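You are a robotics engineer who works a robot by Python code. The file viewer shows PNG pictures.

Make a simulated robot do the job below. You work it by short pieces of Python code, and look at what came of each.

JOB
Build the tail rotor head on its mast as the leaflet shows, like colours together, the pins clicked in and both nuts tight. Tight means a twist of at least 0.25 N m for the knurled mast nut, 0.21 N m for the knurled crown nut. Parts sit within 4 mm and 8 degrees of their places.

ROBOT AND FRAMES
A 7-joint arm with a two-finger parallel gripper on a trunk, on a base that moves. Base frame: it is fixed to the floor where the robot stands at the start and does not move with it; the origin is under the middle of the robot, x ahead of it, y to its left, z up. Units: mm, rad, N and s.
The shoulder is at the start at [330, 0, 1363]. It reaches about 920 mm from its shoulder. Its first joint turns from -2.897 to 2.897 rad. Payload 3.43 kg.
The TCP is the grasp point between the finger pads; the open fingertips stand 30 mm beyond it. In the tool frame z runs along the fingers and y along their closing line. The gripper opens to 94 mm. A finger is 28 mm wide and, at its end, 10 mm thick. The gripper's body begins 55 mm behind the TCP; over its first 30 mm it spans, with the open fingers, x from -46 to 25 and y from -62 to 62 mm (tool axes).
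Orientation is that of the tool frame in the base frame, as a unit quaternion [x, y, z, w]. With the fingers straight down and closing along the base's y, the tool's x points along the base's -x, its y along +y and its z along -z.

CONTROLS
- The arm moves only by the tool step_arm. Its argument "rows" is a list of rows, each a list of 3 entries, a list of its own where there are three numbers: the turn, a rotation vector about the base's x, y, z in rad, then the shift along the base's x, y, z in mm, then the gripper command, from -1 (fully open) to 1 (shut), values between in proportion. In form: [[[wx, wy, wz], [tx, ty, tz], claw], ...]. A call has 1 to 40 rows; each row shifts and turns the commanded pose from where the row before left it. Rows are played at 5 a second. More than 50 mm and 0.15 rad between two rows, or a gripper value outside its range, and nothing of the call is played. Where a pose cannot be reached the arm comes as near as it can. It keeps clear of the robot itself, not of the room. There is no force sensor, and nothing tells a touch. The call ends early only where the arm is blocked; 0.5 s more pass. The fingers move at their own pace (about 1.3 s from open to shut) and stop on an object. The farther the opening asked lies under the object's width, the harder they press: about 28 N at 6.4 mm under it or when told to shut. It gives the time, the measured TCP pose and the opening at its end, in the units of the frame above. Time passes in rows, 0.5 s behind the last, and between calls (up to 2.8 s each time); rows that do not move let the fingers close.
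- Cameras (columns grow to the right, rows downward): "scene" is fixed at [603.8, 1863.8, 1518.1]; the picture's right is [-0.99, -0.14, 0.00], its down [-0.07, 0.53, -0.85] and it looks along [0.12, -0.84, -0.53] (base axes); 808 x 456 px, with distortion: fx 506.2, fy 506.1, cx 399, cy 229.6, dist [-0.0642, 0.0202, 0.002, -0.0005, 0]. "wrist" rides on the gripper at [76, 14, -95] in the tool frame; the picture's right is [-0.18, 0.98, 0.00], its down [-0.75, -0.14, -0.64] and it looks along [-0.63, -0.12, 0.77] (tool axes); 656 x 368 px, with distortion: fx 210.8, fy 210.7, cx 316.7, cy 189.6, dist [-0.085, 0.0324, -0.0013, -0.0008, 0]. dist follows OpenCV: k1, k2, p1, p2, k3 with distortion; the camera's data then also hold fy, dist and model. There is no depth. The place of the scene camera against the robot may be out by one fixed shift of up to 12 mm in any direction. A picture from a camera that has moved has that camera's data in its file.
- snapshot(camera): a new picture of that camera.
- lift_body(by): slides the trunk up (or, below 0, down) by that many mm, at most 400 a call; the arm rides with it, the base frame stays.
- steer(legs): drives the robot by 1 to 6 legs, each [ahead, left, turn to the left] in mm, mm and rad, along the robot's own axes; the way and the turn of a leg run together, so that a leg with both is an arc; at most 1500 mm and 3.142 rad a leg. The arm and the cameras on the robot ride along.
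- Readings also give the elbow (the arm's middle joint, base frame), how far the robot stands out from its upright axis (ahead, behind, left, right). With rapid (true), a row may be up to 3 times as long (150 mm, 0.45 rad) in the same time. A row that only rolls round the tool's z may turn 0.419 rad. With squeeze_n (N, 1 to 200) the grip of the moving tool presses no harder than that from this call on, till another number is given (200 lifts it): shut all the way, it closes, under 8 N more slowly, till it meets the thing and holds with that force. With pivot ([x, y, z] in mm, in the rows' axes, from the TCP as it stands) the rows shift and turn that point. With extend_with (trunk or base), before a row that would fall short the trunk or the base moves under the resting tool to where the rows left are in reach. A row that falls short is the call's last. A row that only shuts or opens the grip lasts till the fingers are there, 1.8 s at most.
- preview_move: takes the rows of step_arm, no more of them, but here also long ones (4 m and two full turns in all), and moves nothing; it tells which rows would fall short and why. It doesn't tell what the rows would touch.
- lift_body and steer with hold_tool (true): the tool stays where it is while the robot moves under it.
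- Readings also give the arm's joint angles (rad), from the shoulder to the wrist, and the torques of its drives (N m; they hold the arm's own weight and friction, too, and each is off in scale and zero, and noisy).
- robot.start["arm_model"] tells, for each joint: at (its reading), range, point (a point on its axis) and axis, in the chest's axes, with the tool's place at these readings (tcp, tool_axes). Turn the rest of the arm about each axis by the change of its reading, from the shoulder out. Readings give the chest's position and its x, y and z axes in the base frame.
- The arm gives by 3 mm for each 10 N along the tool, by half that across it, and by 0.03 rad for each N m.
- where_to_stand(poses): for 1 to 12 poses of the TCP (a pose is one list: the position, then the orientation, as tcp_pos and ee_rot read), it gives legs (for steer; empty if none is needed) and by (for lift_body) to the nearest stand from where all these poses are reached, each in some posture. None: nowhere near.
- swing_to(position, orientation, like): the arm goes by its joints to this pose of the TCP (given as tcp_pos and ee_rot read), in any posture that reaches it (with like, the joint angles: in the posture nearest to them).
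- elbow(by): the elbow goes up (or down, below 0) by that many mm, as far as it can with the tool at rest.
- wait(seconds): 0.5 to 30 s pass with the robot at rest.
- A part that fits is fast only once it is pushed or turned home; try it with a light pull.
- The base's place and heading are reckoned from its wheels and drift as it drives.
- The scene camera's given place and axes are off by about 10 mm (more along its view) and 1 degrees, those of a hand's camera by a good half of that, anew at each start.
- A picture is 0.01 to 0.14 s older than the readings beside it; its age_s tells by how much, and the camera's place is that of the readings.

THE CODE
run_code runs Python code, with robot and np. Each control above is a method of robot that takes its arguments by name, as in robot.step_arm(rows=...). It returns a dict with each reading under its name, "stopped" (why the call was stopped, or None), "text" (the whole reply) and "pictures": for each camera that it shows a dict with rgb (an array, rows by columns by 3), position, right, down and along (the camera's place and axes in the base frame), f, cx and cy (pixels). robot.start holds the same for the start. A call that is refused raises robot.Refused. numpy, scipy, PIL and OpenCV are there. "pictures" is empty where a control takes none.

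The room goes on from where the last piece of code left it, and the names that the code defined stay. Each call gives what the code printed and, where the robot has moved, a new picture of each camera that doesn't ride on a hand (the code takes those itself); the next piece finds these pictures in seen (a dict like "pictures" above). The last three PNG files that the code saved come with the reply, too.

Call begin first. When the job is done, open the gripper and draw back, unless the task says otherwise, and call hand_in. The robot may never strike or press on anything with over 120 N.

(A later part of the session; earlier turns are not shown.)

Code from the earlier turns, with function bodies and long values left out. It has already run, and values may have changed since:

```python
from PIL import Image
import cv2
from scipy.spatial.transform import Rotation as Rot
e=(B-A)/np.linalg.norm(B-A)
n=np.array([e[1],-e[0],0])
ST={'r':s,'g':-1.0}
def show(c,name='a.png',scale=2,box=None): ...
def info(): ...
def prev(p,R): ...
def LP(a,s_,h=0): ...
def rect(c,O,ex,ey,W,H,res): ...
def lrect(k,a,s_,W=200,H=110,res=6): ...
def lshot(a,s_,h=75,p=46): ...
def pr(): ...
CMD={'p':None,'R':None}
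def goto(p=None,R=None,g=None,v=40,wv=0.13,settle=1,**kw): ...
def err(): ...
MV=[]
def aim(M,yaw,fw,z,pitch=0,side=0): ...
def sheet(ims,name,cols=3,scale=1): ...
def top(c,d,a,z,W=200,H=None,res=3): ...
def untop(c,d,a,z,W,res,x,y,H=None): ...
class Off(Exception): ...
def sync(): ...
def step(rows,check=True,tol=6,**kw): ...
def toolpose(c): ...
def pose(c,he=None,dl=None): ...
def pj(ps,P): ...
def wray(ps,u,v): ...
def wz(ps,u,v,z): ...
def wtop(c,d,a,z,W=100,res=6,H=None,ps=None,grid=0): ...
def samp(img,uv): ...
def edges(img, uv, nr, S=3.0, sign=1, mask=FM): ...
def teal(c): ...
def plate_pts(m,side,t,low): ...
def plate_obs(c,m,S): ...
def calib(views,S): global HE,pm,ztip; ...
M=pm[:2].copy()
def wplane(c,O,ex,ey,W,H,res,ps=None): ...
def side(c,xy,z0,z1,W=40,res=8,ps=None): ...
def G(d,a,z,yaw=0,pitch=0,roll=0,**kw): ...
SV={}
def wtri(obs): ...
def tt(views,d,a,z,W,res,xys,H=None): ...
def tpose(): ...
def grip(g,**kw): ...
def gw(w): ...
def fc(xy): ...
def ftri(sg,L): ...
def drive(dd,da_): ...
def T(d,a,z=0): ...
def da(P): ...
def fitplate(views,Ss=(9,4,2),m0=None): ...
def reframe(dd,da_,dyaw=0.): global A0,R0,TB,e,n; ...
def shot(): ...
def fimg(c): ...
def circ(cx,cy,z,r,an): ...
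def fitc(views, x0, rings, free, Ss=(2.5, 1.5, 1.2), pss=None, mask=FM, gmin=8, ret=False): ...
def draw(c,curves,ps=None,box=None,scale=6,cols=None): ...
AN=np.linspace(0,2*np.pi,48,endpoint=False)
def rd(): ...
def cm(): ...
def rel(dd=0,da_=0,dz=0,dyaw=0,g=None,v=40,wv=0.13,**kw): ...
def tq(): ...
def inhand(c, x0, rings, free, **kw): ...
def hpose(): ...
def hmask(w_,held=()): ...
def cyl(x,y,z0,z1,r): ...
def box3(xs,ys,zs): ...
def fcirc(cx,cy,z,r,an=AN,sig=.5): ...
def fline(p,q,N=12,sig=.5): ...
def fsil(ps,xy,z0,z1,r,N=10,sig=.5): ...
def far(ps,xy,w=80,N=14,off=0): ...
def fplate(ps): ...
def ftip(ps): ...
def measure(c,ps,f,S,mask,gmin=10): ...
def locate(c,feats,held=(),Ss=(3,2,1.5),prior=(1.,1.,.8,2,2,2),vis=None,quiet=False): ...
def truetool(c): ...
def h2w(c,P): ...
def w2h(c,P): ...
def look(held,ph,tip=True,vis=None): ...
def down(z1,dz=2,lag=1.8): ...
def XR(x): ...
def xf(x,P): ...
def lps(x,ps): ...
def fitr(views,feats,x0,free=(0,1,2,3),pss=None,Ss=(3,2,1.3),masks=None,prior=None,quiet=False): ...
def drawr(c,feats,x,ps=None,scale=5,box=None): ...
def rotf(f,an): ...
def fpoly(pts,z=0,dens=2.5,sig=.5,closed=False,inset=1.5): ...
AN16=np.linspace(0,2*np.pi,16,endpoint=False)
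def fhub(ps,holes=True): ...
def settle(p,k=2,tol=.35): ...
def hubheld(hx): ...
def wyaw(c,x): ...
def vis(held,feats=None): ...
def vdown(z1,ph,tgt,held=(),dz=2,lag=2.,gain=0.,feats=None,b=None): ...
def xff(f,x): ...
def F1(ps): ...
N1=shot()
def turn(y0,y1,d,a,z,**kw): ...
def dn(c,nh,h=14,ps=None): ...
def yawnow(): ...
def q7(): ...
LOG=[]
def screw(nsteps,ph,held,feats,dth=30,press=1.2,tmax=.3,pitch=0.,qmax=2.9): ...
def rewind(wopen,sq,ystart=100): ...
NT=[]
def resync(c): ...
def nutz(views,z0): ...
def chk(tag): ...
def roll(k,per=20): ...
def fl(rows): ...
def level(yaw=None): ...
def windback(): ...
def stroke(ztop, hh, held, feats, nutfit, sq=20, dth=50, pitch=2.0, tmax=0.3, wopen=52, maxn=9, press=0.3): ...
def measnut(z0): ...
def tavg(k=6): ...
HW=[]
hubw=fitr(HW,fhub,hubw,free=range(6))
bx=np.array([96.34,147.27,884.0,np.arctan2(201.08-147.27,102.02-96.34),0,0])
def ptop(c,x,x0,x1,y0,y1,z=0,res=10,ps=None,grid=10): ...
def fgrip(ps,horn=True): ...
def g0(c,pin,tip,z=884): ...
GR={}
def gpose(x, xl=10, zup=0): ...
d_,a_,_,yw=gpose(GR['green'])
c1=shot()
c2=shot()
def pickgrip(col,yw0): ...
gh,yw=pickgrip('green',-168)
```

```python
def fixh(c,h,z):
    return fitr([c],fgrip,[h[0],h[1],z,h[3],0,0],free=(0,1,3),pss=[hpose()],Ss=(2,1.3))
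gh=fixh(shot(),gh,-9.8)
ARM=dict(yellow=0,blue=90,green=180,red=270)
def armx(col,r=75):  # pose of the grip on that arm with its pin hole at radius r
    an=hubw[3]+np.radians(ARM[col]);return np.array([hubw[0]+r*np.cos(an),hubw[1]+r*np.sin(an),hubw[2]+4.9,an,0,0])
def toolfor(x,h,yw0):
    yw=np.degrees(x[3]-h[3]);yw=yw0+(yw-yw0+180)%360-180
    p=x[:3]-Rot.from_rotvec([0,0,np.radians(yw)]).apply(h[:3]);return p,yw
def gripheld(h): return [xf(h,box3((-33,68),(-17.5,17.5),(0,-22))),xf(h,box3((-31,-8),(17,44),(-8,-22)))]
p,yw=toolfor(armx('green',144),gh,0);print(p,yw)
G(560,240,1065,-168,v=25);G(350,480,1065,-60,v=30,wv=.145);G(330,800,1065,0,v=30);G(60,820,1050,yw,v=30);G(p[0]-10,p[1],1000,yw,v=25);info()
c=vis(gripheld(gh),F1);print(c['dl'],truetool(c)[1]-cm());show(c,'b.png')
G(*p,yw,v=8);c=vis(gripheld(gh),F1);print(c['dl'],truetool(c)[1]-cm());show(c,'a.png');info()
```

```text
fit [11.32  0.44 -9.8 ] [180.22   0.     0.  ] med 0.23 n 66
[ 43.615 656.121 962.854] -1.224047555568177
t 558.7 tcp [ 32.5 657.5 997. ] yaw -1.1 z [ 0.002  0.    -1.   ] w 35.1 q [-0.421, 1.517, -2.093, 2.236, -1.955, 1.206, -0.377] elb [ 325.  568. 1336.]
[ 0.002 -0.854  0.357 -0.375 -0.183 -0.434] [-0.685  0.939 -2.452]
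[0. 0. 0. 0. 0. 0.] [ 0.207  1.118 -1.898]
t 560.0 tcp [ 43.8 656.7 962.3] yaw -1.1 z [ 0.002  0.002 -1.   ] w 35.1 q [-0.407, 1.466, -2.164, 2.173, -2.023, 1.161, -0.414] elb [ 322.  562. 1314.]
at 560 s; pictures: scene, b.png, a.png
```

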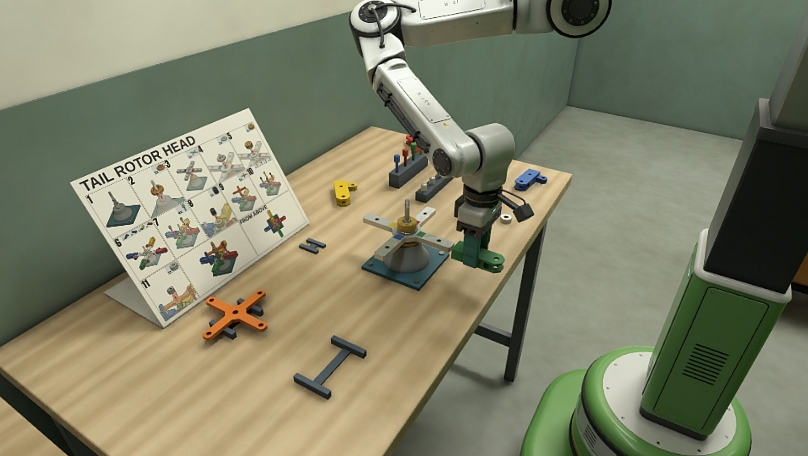

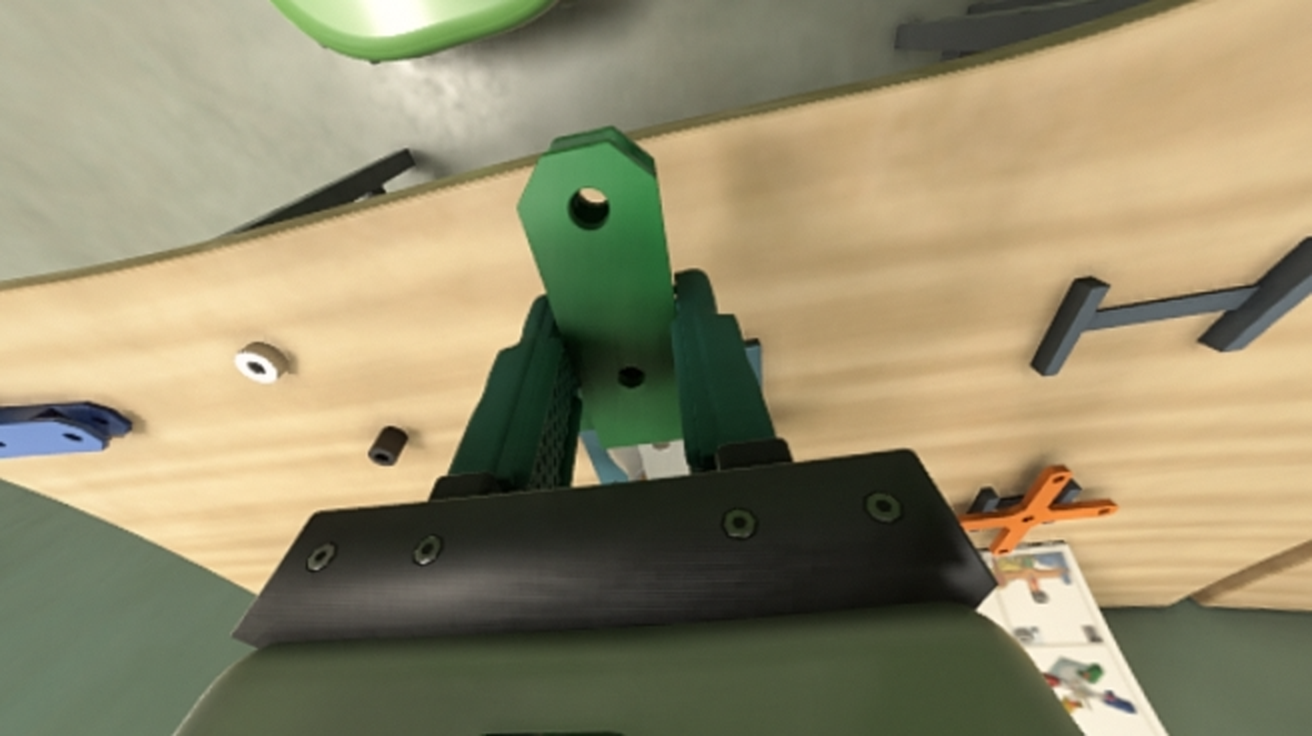

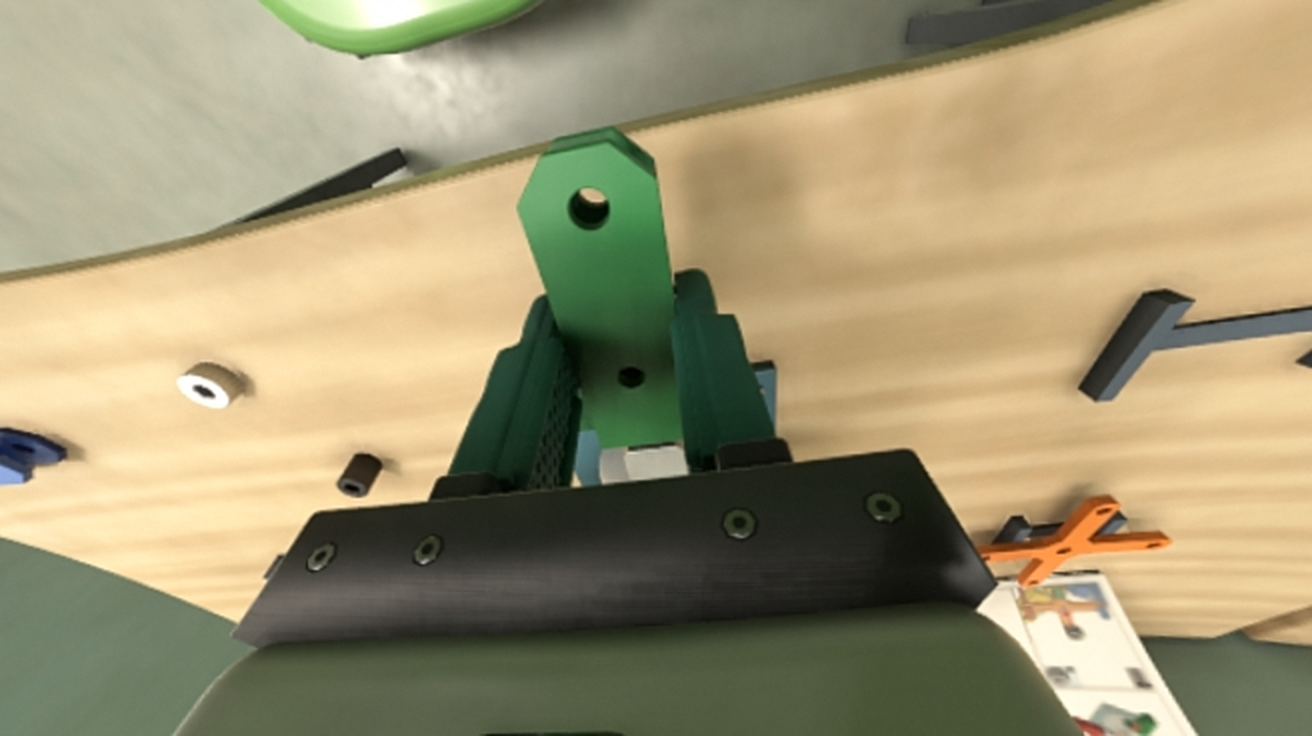

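```python
c_now=c
GV=[k for k in HW+NT+LOG[::3]+MV if 'dl' in k];print(len(GV))
def inview(c,P,mg=25,maxd=420):
    ps=pose(c);q=(np.array(P)-ps[1])@ps[0]
    if q[2]<=20 or np.linalg.norm(q)>maxd or np.hypot(q[0],q[1])/q[2]>1.7: return False
    u,v=pj(ps,P)[0]
    if not(mg<u<656-mg and mg/2<v<368-mg): return False
    if 'hm' not in c: c['hm']=cv2.dilate(hmask(c['w']),np.ones((15,15),np.uint8))
    return c['hm'][int(v),int(u)]==0
def fcrown(ps): return [fcirc(0,0,0,5.6,AN16,.4),fcirc(0,0,0,13.5,far(ps,(0,0),110,20),.4)]
def fspacer(ps): return [fcirc(0,0,0,5.7,AN16,.6),fcirc(0,0,0,10.5,far(ps,(0,0),100,20),.3)]
def fspider(ps):
    o=[fcirc(0,0,0,5.5,AN16,.4)]
    for k in range(4):
        o+=[rotf(g,k*np.pi/2) for g in [fcirc(64.5,0,0,4.7,AN16,.4)]+fpoly([(20,9),(69,9)],dens=5,sig=.7)+fpoly([(20,-9),(69,-9)],dens=5,sig=.7)]
    return o
def fpin(ps): return [fcirc(0,0,-.3,7.3,far(ps,(0,0),100,16),.4)]
vs=[k for k in GV if inview(k,[77.5,381.3,874.5])];print(len(vs));x=fitc(vs,[77.5,381.3,874.5,5.6,13.5],[(0,0,None),(0,1,(-110,110))],[0,1,2,3,4],mask=None,Ss=(3,2,1.3));crown=x
ims=[draw(k,[circ(*x[:3],x[3],AN),circ(*x[:3],x[4],AN)],scale=6) for k in vs[:4]]
vs=[k for k in GV if inview(k,[169.3,428.5,886])];print(len(vs));x=fitc(vs,[169.3,428.5,886,5.7,10.5],[(0,0,None),(0,1,(-100,100))],[0,1,2,3,4],mask=None,Ss=(3,2,1.3));spacer=x
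ims+=[draw(k,[circ(*x[:3],x[3],AN),circ(*x[:3],x[4],AN)],scale=6) for k in vs[:4]]
sheet(ims,'a.png',4)
vs=[k for k in GV if inview(k,[379,974,882],maxd=520)];print(len(vs));spider=fitr(vs,fspider,[378.8,974.5,882,0])
sheet([drawr(k,fspider,spider,scale=4) for k in vs[:4]],'b.png',2)
G(p[0]-4,p[1],p[2]+40,yw);c=shot()
sheet([wtop(k,159,974,874,140,5) for k in (c,c_now)],'c.png',2)
```

```text
43
4
fit [ 76.21 380.98 873.69   5.52  13.49] med 0.18 420
12
fit [168.44 428.44 885.53   5.43  10.74] med 0.24 1160
6
fit [378.41 974.91 882.78] [0.06 0.   0.  ] med 0.25 n 784
at 561 s; pictures: scene, a.png, b.png, c.png
```

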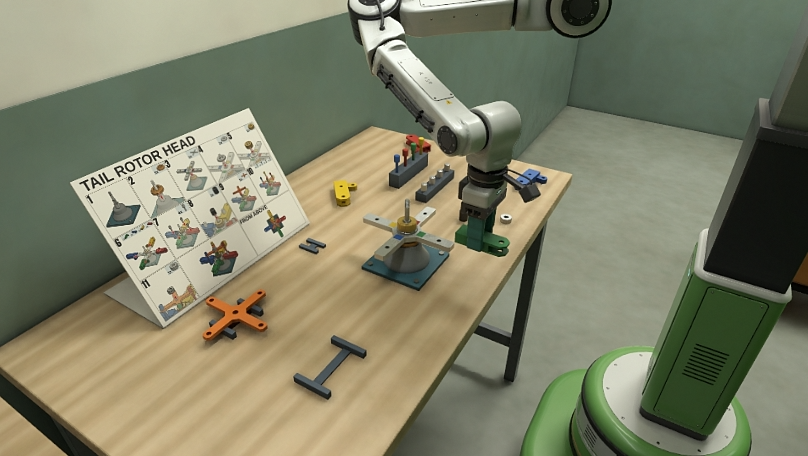

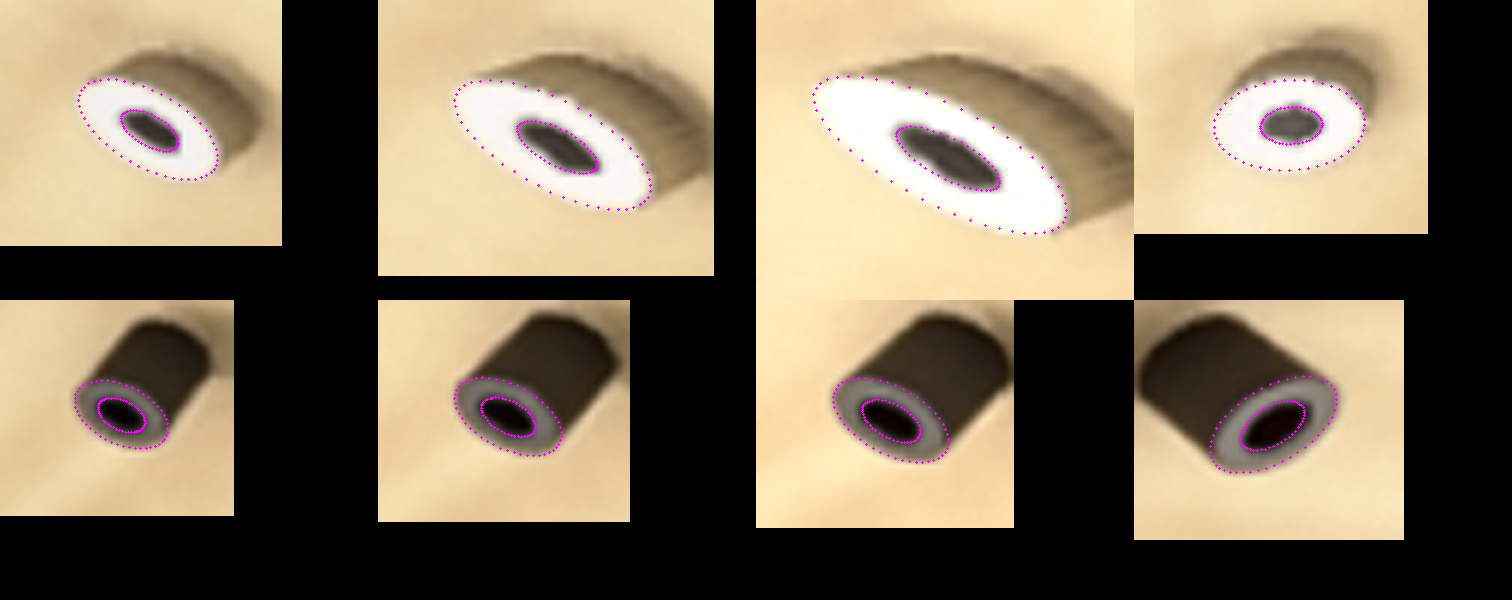

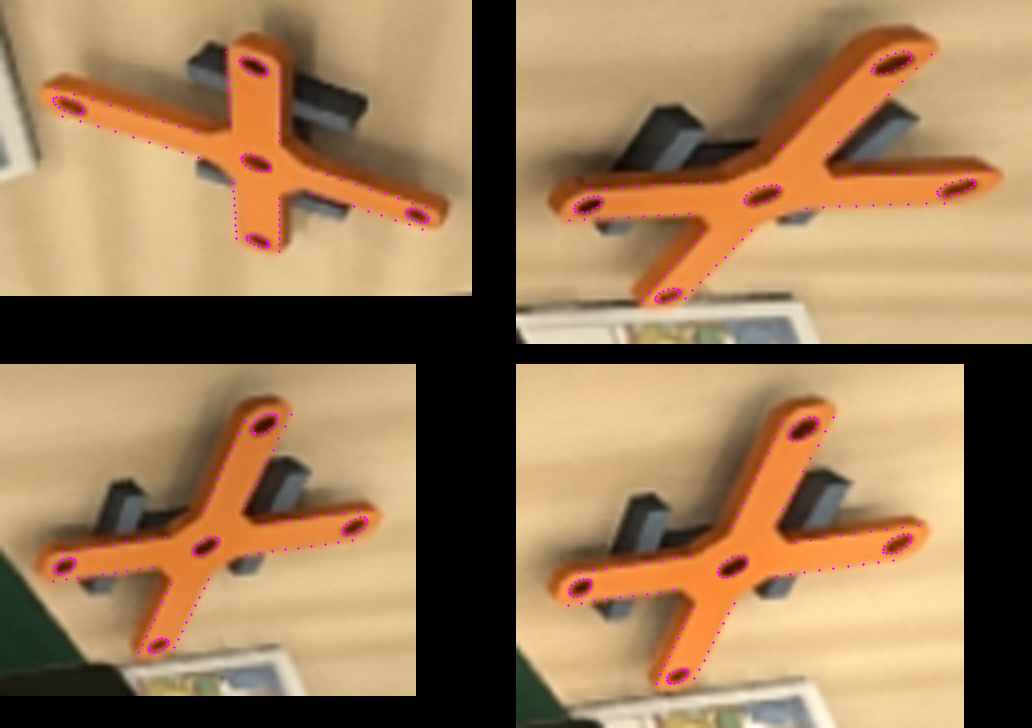

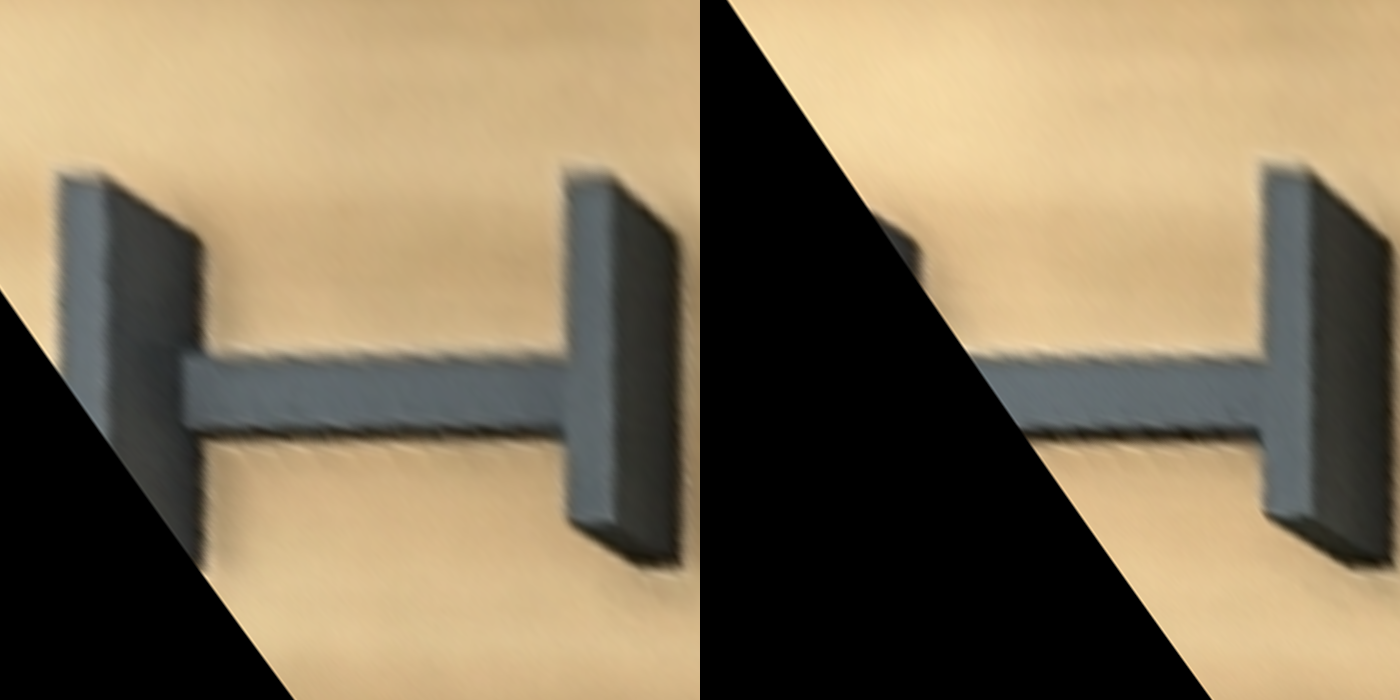

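```python
def fspider(ps):
    o=[fcirc(0,0,0,5.5,AN16,.4)]
    for k in range(4):
        o+=[rotf(g,k*np.pi/2) for g in [fcirc(64.5,0,0,4.7,AN16,.4)]+fpoly([(20,8.6),(69,8.6)],dens=8,sig=.9)+fpoly([(20,-8.6),(69,-8.6)],dens=8,sig=.9)]
    return o
def fspacer(ps): return [fcirc(0,0,0,5.43,AN16,.6),fcirc(0,0,0,10.74,far(ps,(0,0),100,20),.3)]
LM={'crown':(fcrown,np.r_[crown[:3],0,0,0]),'spacer':(fspacer,np.r_[spacer[:3],0,0,0]),'spider':(fspider,spider),'hub':(fhub,hubw)}
def F2(ps):
    o=[fplate(ps)]+ftip(ps)
    for k,(f,x) in LM.items(): o+=[xff(g,x) for g in f(lps(x,ps))]
    return o
def gstate(col,h,c=None,show_=False):
    c=c or vis(gripheld(h),F2);l=armx(col,0);mouth=h2w(c,xf(h,[-32.6,0,0]));tip=h2w(c,xf(h,[67.4,0,0]))
    m=XR(l).inv().apply(mouth-l[:3]);t=XR(l).inv().apply(tip-l[:3]);cmd=XR(l).inv().apply(truetool(c)[1]-cm())
    print('pin r %.2f  side %.2f up %.2f | yaw %.2f pitch %.2f | vis-cmd'%(m[0]+32.6,m[1],m[2],(t[1]-m[1])*.573,(t[2]-m[2])*.573),cmd.round(1),'dl',c['dl'][:3].round(1),tq()[:6])
    return c,m,cmd
def gmove(col,dr=0,ds=0,dz=0,**kw):
    v=XR(armx(col)).apply([dr,ds,dz]);return rel(*v,**kw)
G(*p,yw,v=8);c,m,_=gstate('green',gh)
ps=pose(c);mk=hmask(c['w'],gripheld(gh));Image.fromarray(draw(c,[measure(c,ps,f,1.5,mk)[0] for f in F2(ps) if len(measure(c,ps,f,1.5,mk)[0])],box=[0,100,656,330],scale=2.5)).save('a.png')
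Image.fromarray(draw(c,[xf(hubw,np.vstack([f['P'] for f in fhub(ps)]))],box=[280,205,360,255],scale=14)).save('b.png')
```

```text
pin r 144.99  side -0.78 up -0.12 | yaw 0.02 pitch 0.01 | vis-cmd [ 1.  -0.8 -0.1] dl [ 0.2  0.2 -0.3] [ 1.33 14.73  8.78  5.32  1.13  0.19]
at 563 s; pictures: scene, a.png, b.png
```

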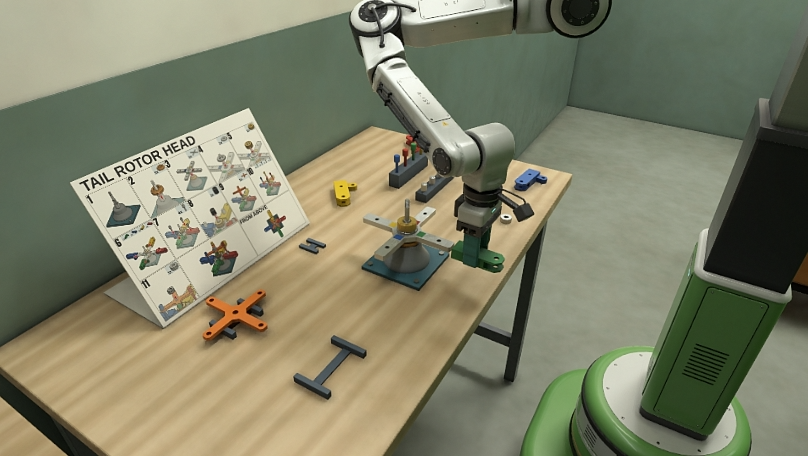

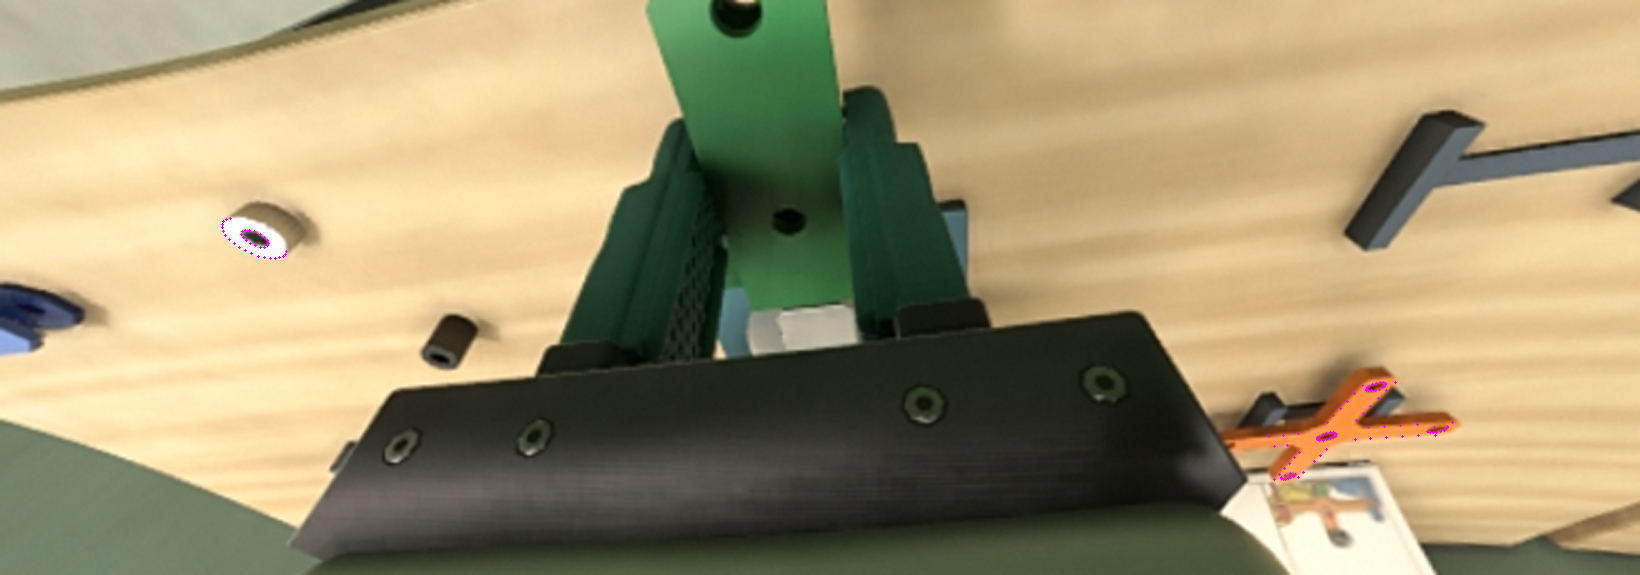

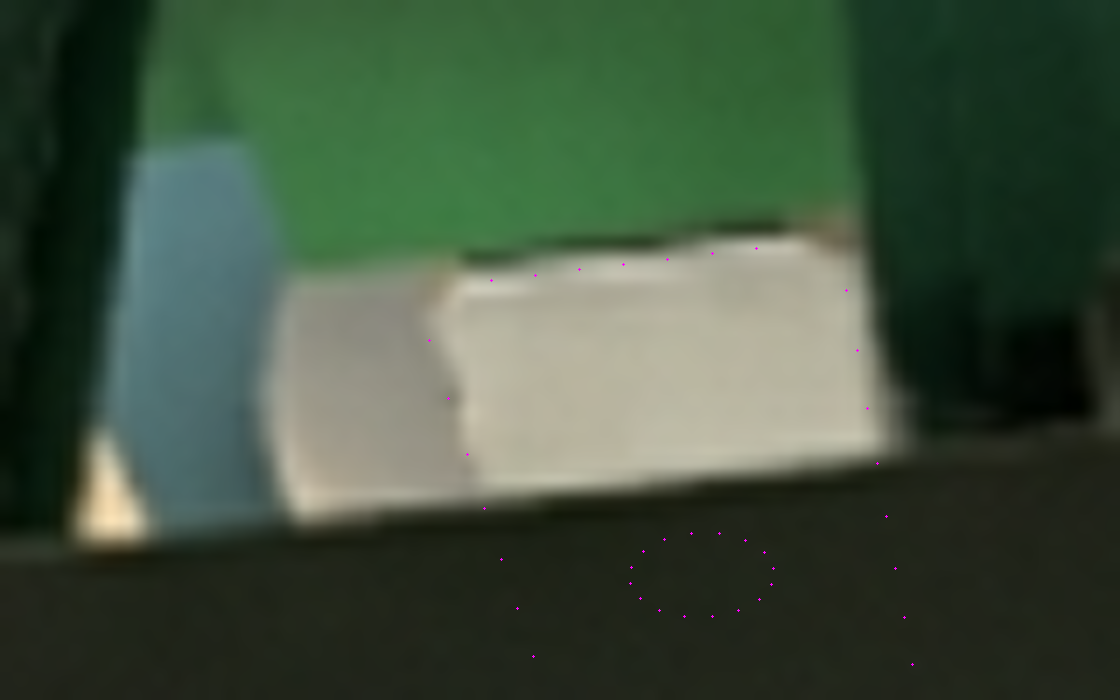

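```python
def slide(col,h,r1,dr=2,lag=1.8,gain=0):
    while True:
        l=armx(col,0);rc=XR(l).inv().apply(cm()+Rot.from_rotvec([0,0,np.radians(yawnow())]).apply(h[:3])-l[:3])[0]
        if rc<r1+.15: return True
        gmove(col,-min(dr,rc-r1),v=3);c,m,cmd=gstate(col,h)
        if cmd[0]>lag: print('BLOCKED');return False
        if gain and np.abs(m[1:]).max()>.4: gmove(col,0,-m[1]*gain,-m[2]*gain)
gmove('green',-2,.7,0);gstate('green',gh)
slide('green',gh,128,2,2.2)
c=shot();show(c,'b.png');fitr([c],fgrip,gh,free=range(6),pss=[hpose()])
```

```text
pin r 142.78  side 0.23 up 0.22 | yaw 0.02 pitch -0.02 | vis-cmd [ 0.8 -0.4  0.2] dl [-1.6 -0.6  1.2] [ 1.1  14.18  9.08  5.44  1.08  0.16]
pin r 140.96  side -0.19 up -0.16 | yaw -0.01 pitch -0.05 | vis-cmd [ 1.  -0.9 -0.2] dl [ 0.2 -0.3 -0.4] [ 0.99 13.54  9.35  5.12  1.09  0.04]
pin r 139.52  side -0.37 up 0.23 | yaw -0.07 pitch -0.04 | vis-cmd [ 1.5 -1.1  0.2] dl [-0.  -0.7  0.3] [ 0.76 14.7   8.87  5.25  1.06  0.15]
pin r 137.02  side -0.35 up 0.32 | yaw -0.06 pitch -0.05 | vis-cmd [ 1.  -1.1  0.3] dl [-0.4 -0.2  0.7] [-0.53 12.99  9.52  4.63  1.03  0.12]
pin r 136.02  side 0.11 up 0.03 | yaw 0.05 pitch -0.09 | vis-cmd [ 1.9 -0.6 -0.1] dl [-0.3  0.2 -0.9] [ 1.07 14.88  8.03  5.06  0.99  0.26]
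pin r 133.58  side -0.62 up -0.06 | yaw 0.06 pitch -0.20 | vis-cmd [ 1.5 -1.4 -0.2] dl [-0.6  0.3 -0. ] [ 0.59 14.    8.59  4.16  0.93  0.27]
pin r 131.38  side -0.39 up 1.64 | yaw 0.15 pitch -0.00 | vis-cmd [ 1.2 -1.   1.6] dl [-1.3  0.   0.8] [ 0.81 13.08  8.23  5.01  1.45  0.53]
pin r 130.41  side 0.39 up -0.02 | yaw 0.25 pitch -0.07 | vis-cmd [ 2.2 -0.2 -0.1] dl [-0.4 -1.4  0. ] [ 1.84 14.81  8.08  4.91  1.55  0.52]
BLOCKED
fit [11.05  0.42 -9.44] [179.99   0.29   0.77] med 0.16 n 72
at 568 s; pictures: scene, b.png
```

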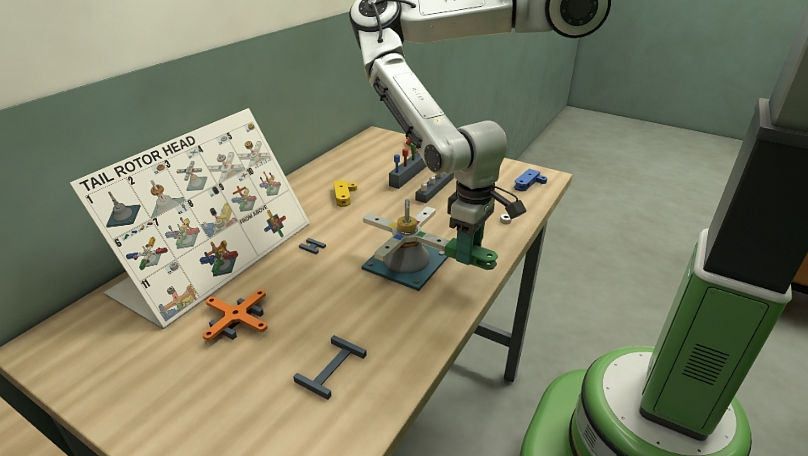

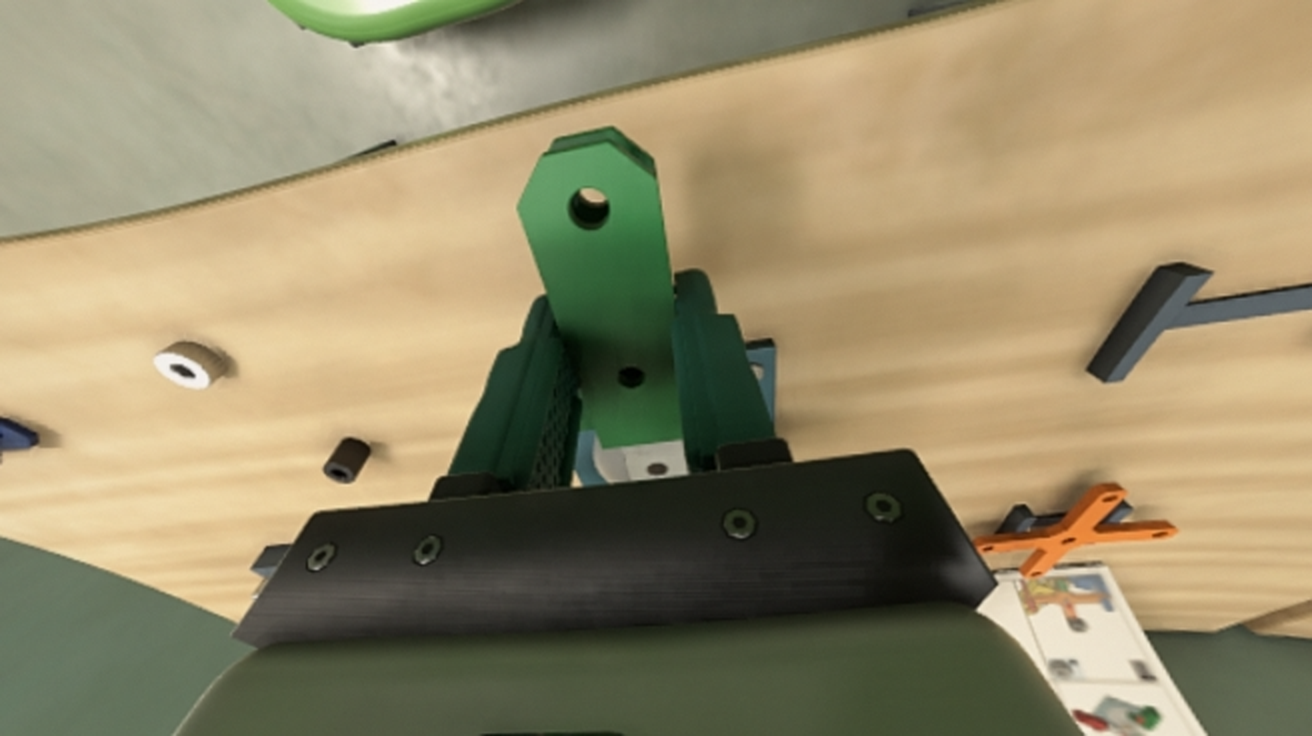

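```python
gmove('green',0,.3,0)
if slide('green',gh,78,5,3.3): slide('green',gh,71.5,1.3,3.0)
c=shot();show(c,'b.png');fitr([c],fgrip,gh,free=range(6),pss=[hpose()])
```

```text
pin r 125.62  side 0.24 up -0.09 | yaw 0.28 pitch -0.08 | vis-cmd [ 2.5 -0.7 -0.2] dl [ 0.   0.5 -0.2] [ 1.86 14.63  7.57  4.1   1.47  0.82]
pin r 118.91  side 0.22 up -0.02 | yaw 0.23 pitch -0.08 | vis-cmd [ 0.8 -0.8 -0.1] dl [-0.7 -0.1  0.2] [ 1.87 13.9   7.33  5.05  1.57  0.7 ]
pin r 114.24  side 0.08 up 0.08 | yaw 0.24 pitch -0.08 | vis-cmd [ 1.1 -1.  -0. ] dl [ 0.6 -1.   0.5] [ 1.69 14.96  7.05  4.99  1.37  0.63]
pin r 109.93  side 0.32 up -0.06 | yaw 0.29 pitch -0.07 | vis-cmd [ 1.8 -0.7 -0.1] dl [-0.2  0.  -1.2] [ 1.3  14.72  6.68  4.53  1.42  0.84]
pin r 104.82  side 0.34 up 0.48 | yaw 0.14 pitch 0.21 | vis-cmd [ 1.7 -0.8  0.6] dl [ 0.1  0.4 -0.7] [ 1.72 14.13  7.79  4.68  1.72  0.79]
pin r 99.13  side -0.02 up 0.22 | yaw -0.06 pitch 0.11 | vis-cmd [ 1.  -1.4  0.3] dl [-0.2 -1.4  0.7] [ 1.48 14.08  6.82  4.99  1.49  0.76]
pin r 93.38  side -0.09 up 0.05 | yaw -0.05 pitch 0.01 | vis-cmd [ 0.3 -1.5  0. ] dl [-0.8 -0.3 -0.1] [ 1.58 15.22  7.59  4.34  1.42  0.75]
pin r 89.10  side 0.48 up 0.49 | yaw -0.05 pitch 0.15 | vis-cmd [ 1.  -0.9  0.6] dl [-0.7 -0.1 -0.6] [ 1.7  15.49  8.01  4.55  1.46  0.56]
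pin r 84.51  side 0.43 up -0.04 | yaw -0.01 pitch 0.06 | vis-cmd [ 1.5 -1.  -0. ] dl [-0.8 -0.6  0.1] [ 1.81 15.46  7.56  3.62  1.23  0.52]
pin r 79.45  side 0.52 up 0.05 | yaw 0.15 pitch 0.11 | vis-cmd [ 1.4 -0.8  0.1] dl [-0.5 -0.7 -0.6] [ 2.57 14.88  6.77  4.21  1.44  0.93]
pin r 78.29  side 0.58 up 0.04 | yaw 0.16 pitch 0.10 | vis-cmd [ 1.6 -0.7  0.1] dl [ 1.  -0.5 -0.3] [ 2.29 15.75  6.62  4.43  1.54  0.9 ]
pin r 77.03  side 0.54 up 0.04 | yaw 0.19 pitch 0.13 | vis-cmd [ 1.6 -0.7  0.1] dl [ 0.1 -0.9 -0.3] [ 2.17 14.36  6.62  4.71  1.41  1.  ]
pin r 75.77  side 0.63 up 0.07 | yaw 0.20 pitch 0.14 | vis-cmd [ 1.6 -0.6  0.1] dl [ 0.7 -0.   0.5] [ 2.43 15.32  6.3   4.01  1.47  1.02]
pin r 74.84  side 0.54 up -0.04 | yaw 0.20 pitch 0.09 | vis-cmd [ 2.  -0.7  0. ] dl [ 0.8 -0.5 -0.5] [ 3.01 15.5   6.04  4.32  1.29  1.02]
pin r 74.82  side 0.65 up -0.03 | yaw 0.24 pitch 0.18 | vis-cmd [ 3.3 -0.5  0.1] dl [ 0.8 -0.5 -0.5] [ 3.67 16.47  6.57  2.92  1.16  1.27]
BLOCKED
fit [11.22  0.44 -9.84] [180.14  -0.98   0.52] med 0.19 n 63
at 579 s; pictures: scene, b.png
```

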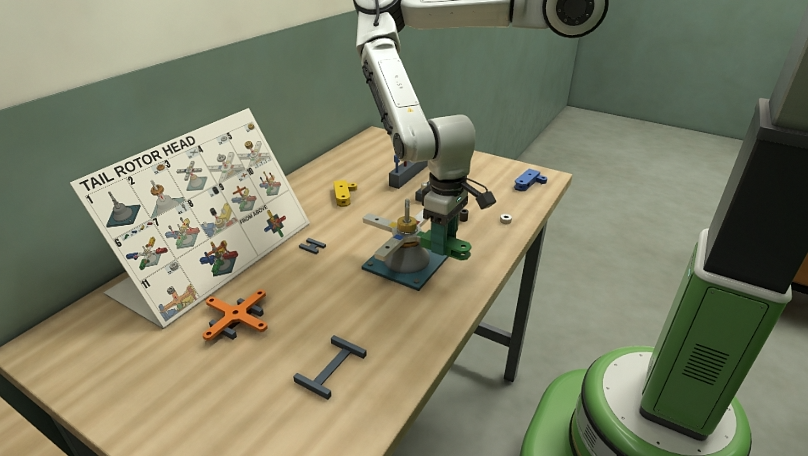

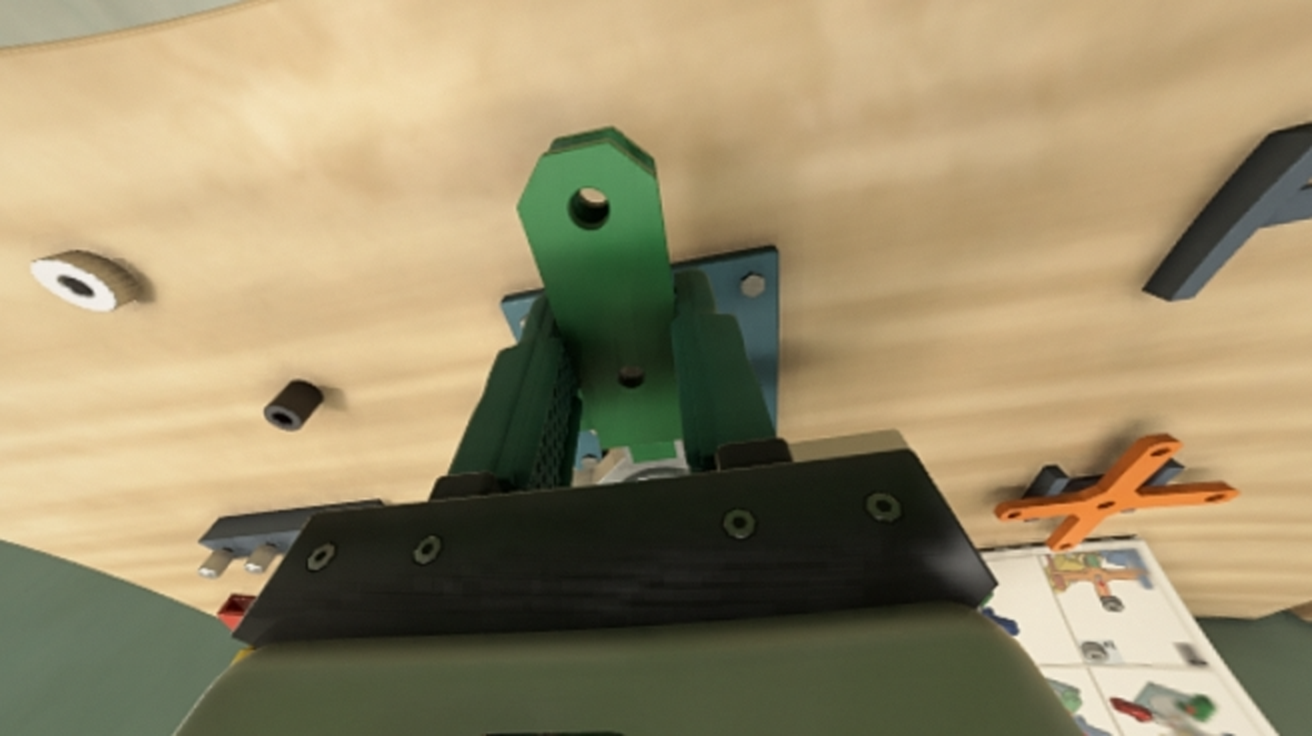

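```python
def release_grip(col,yw,back=1.5):
    gmove(col,back,0,0);grip(gw(48));rel(dz=50,v=8)
    l=armx(col);P=xf(l,[-70,0,0]);G(*cm()[:2],1062,yw,v=20);G(P[0],P[1],1062,yw,v=20)
    c=vis([],F2);x=fitr([c],fgrip,l,free=(0,1,2,3));print('on arm',XR(l).inv().apply(x[:3]-l[:3]).round(2),np.degrees(x[3]-l[3]).round(2))
    Image.fromarray(drawr(c,fgrip,x,scale=6)).save('a.png');show(c,'b.png');return x
GW={};GW['green']=release_grip('green',yw)
```

```text
fit [124.51 653.91 952.85] [179.56   0.     0.  ] med 0.16 n 95
on arm [-0.6   1.2  -0.21] 0.57
at 584 s; pictures: scene, a.png, b.png
```

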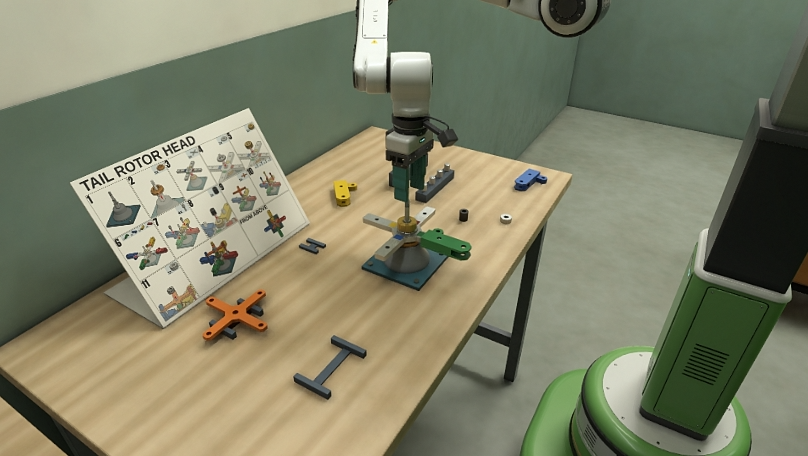

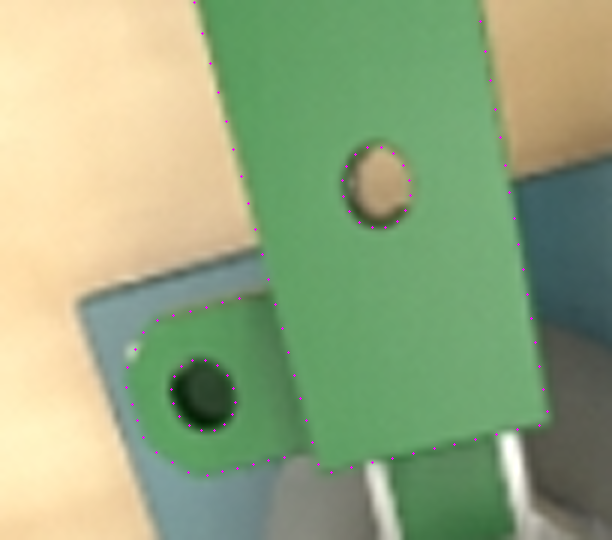

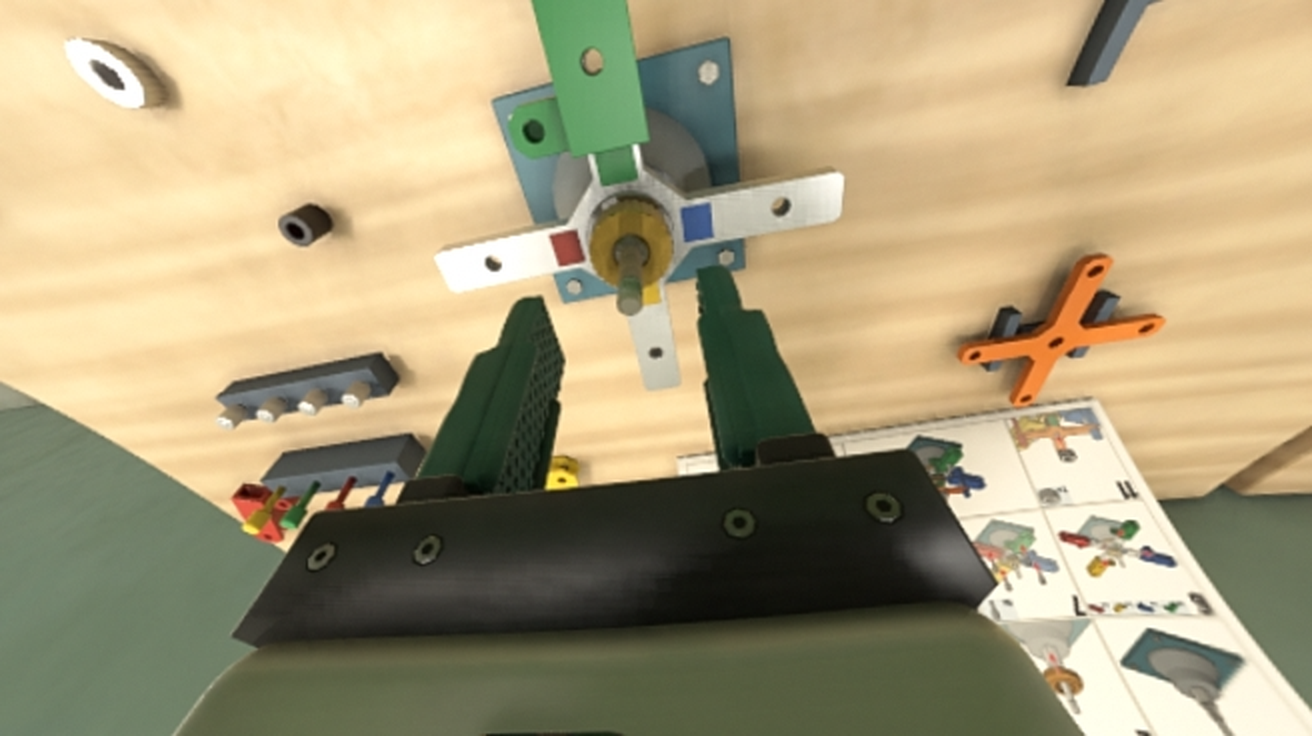

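```python
DONE=['green']
def fhub2(ps):
    o=[]
    for col,an in ARM.items():
        f=fpoly([(26,-8.4),(41,-8.4),(41,8.4),(26,8.4)],closed=True,sig=.35)
        if col not in DONE: f+=fpoly([(29,12),(102,12)],dens=5,sig=.8)+fpoly([(29,-12),(102,-12)],dens=5,sig=.8)+fpoly([(105.3,-9),(105.3,9)],sig=.8)+[fcirc(75,0,0,4.5,AN16)]
        else: f=f[:1]+f[2:]
        o+=[rotf(g,np.radians(an)) for g in f]
    return o
def F0(ps):
    o=[fplate(ps)]+ftip(ps)
    for k in ('crown','spacer','spider'):
        if k in LM: f,x=LM[k];o+=[xff(g,x) for g in f(lps(x,ps))]
    return o
def rehub(views):
    global hubw
    h=fitr(views,fhub2,hubw,free=(0,1,3));hubw=h;LM['hub']=(fhub2,hubw)
    for col in DONE:
        l=armx(col);x=fitr(views,fgrip,GW[col],free=(0,1,2,3),quiet=True);GW[col]=x;print(col,'on arm',XR(l).inv().apply(x[:3]-l[:3]).round(2),np.degrees(x[3]-l[3]).round(2))
c=vis([],F0);G(M[0],M[1],1062,-90,wv=.145);c2=vis([],F0)
for k in (c,c2): fitr([k],fhub2,hubw,free=(0,1,2,3))
rehub([c,c2])
```

```text
fit [198.95 653.77 947.76] [-0.55  0.    0.  ] med 0.26 n 224
fit [198.93 653.08 947.86] [-0.45  0.    0.  ] med 0.21 n 217
fit [198.87 653.47 948.15] [-0.52  0.    0.  ] med 0.29 n 447
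green on arm [-0.57  0.29  0.03] 0.08
at 587 s; pictures: scene
```

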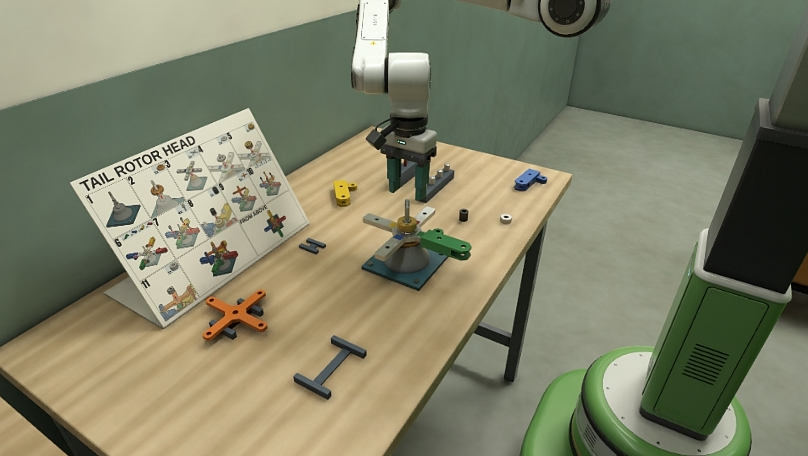

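```python
d_,a_,_,yw=gpose(GR['blue'],11.5);yw=yw-360;print(d_,a_,yw)
G(320,520,1065,-90,g=gw(56));G(300,250,1040,-96);G(d_,a_,975,yw,v=30);c=shot();info()
GR['blue']=fitr([c],fgrip,GR['blue'],Ss=(5,3,2,1.3))
gh,yw=pickgrip('blue',-96);gh=fixh(shot(),gh,(gh[2]-.5))
```

```text
97.54719399778571 158.70646285578326 -96.02563351093721
t 593.1 tcp [ 94.3 161.2 972.5] yaw -96.0 z [ 0.006  0.005 -1.   ] w 55.7 q [1.977, 1.705, -2.347, 2.269, -2.019, 0.899, -1.073] elb [-123.   34. 1395.]
fit [ 97.   147.96 883.44] [83.92  0.    0.  ] med 0.18 n 152
fit [ 96.51 147.21 884.14] [83.91  0.    0.  ] med 0.22 n 123
fit [12.75 -0.24 -9.92] [179.81   0.     0.  ] med 0.22 n 108
read [ 97.753 159.944 893.9  ]
34.7
fit [12.19  0.41 -9.94] [179.89  -0.37   0.29] med 0.15 n 68
z by reading -10.399999999999977
fit [12.15  0.41 -9.87] [179.92   0.2    0.24] med 0.17 n 66
34.7
fit [ 12.41   0.34 -10.37] [179.94   0.     0.  ] med 0.20 n 66
at 599 s; pictures: scene, a.png
```

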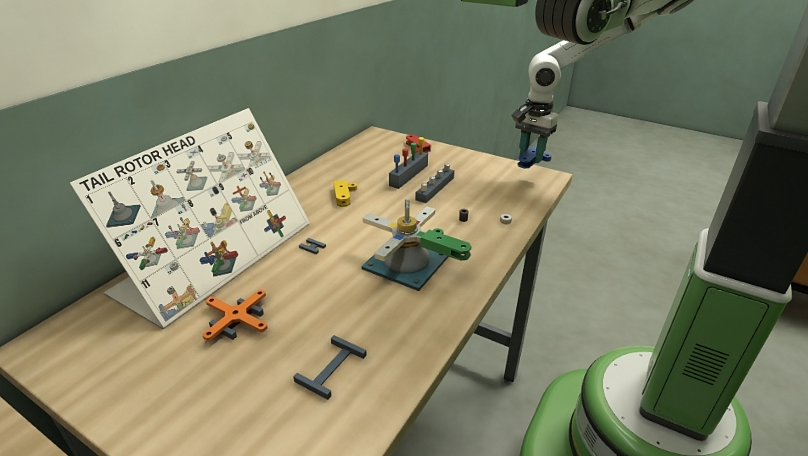

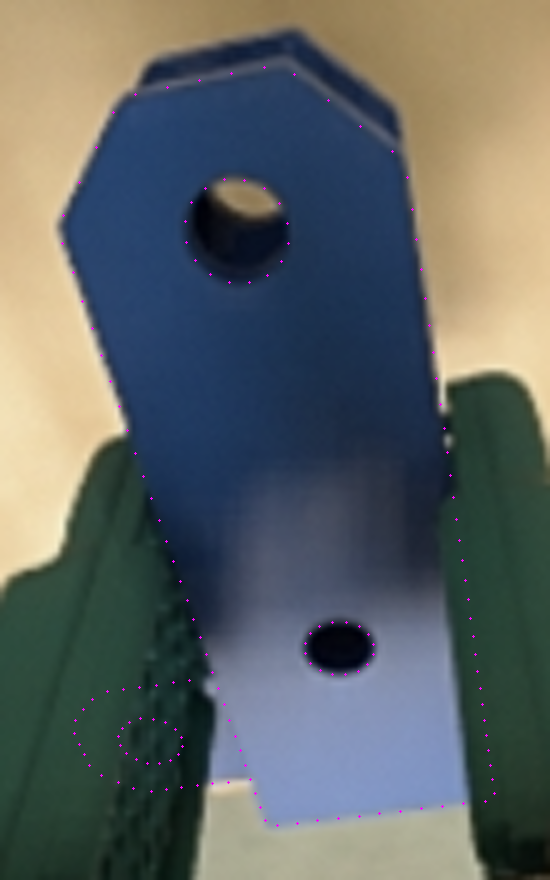

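```python
def F2(ps):
    o=[fplate(ps)]+ftip(ps)
    for k,(f,x) in LM.items(): o+=[xff(g,x) for g in f(lps(x,ps))]
    for col in DONE: o+=[xff(g,GW[col]) for g in fgrip(None)]
    return o
def showloc(c,held,name='a.png'):
    ps=pose(c);mk=hmask(c['w'],held);L=[measure(c,ps,f,1.5,mk)[0] for f in F2(ps)];Image.fromarray(draw(c,[x for x in L if len(x)],box=[0,0,656,368],scale=2.4)).save(name)
p,yw=toolfor(armx('blue',145),gh,-90);print(p,yw)
G(200,200,1065,-96,v=30);G(330,450,1070,-92,v=30);G(330,800,1065,yw,v=30);G(p[0],p[1]+5,1010,yw,v=25);c,m,_=gstate('blue',gh)
G(*p,yw,v=8);c,m,_=gstate('blue',gh);showloc(c,gripheld(gh));info()
Image.fromarray(draw(c,[xf(hubw,np.vstack([f['P'] for f in fhub(None)]))],box=[280,205,360,255],scale=14)).save('b.png')
```

```text
[199.954 810.873 963.426] -90.4564937749189
pin r 152.52  side -0.43 up 49.09 | yaw -0.12 pitch -0.10 | vis-cmd [ 2.6 -0.5  2.5] dl [-0.1 -0.   0.1] [ 2.   17.73 12.73  3.    1.23  0.1 ]
pin r 147.98  side 1.25 up -0.66 | yaw -0.21 pitch 0.04 | vis-cmd [ 3.   1.1 -0.6] dl [0. 0. 0.] [ 0.62 18.84 12.32  3.54  1.33  0.3 ]
t 609.3 tcp [199.1 811.4 962.5] yaw -90.7 z [ 0.002 -0.001 -1.   ] w 34.7 q [-0.284, 1.29, -1.812, 1.546, -1.857, 1.333, 0.34] elb [ 327.  520. 1256.]
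at 609 s; pictures: scene, a.png, b.png
```

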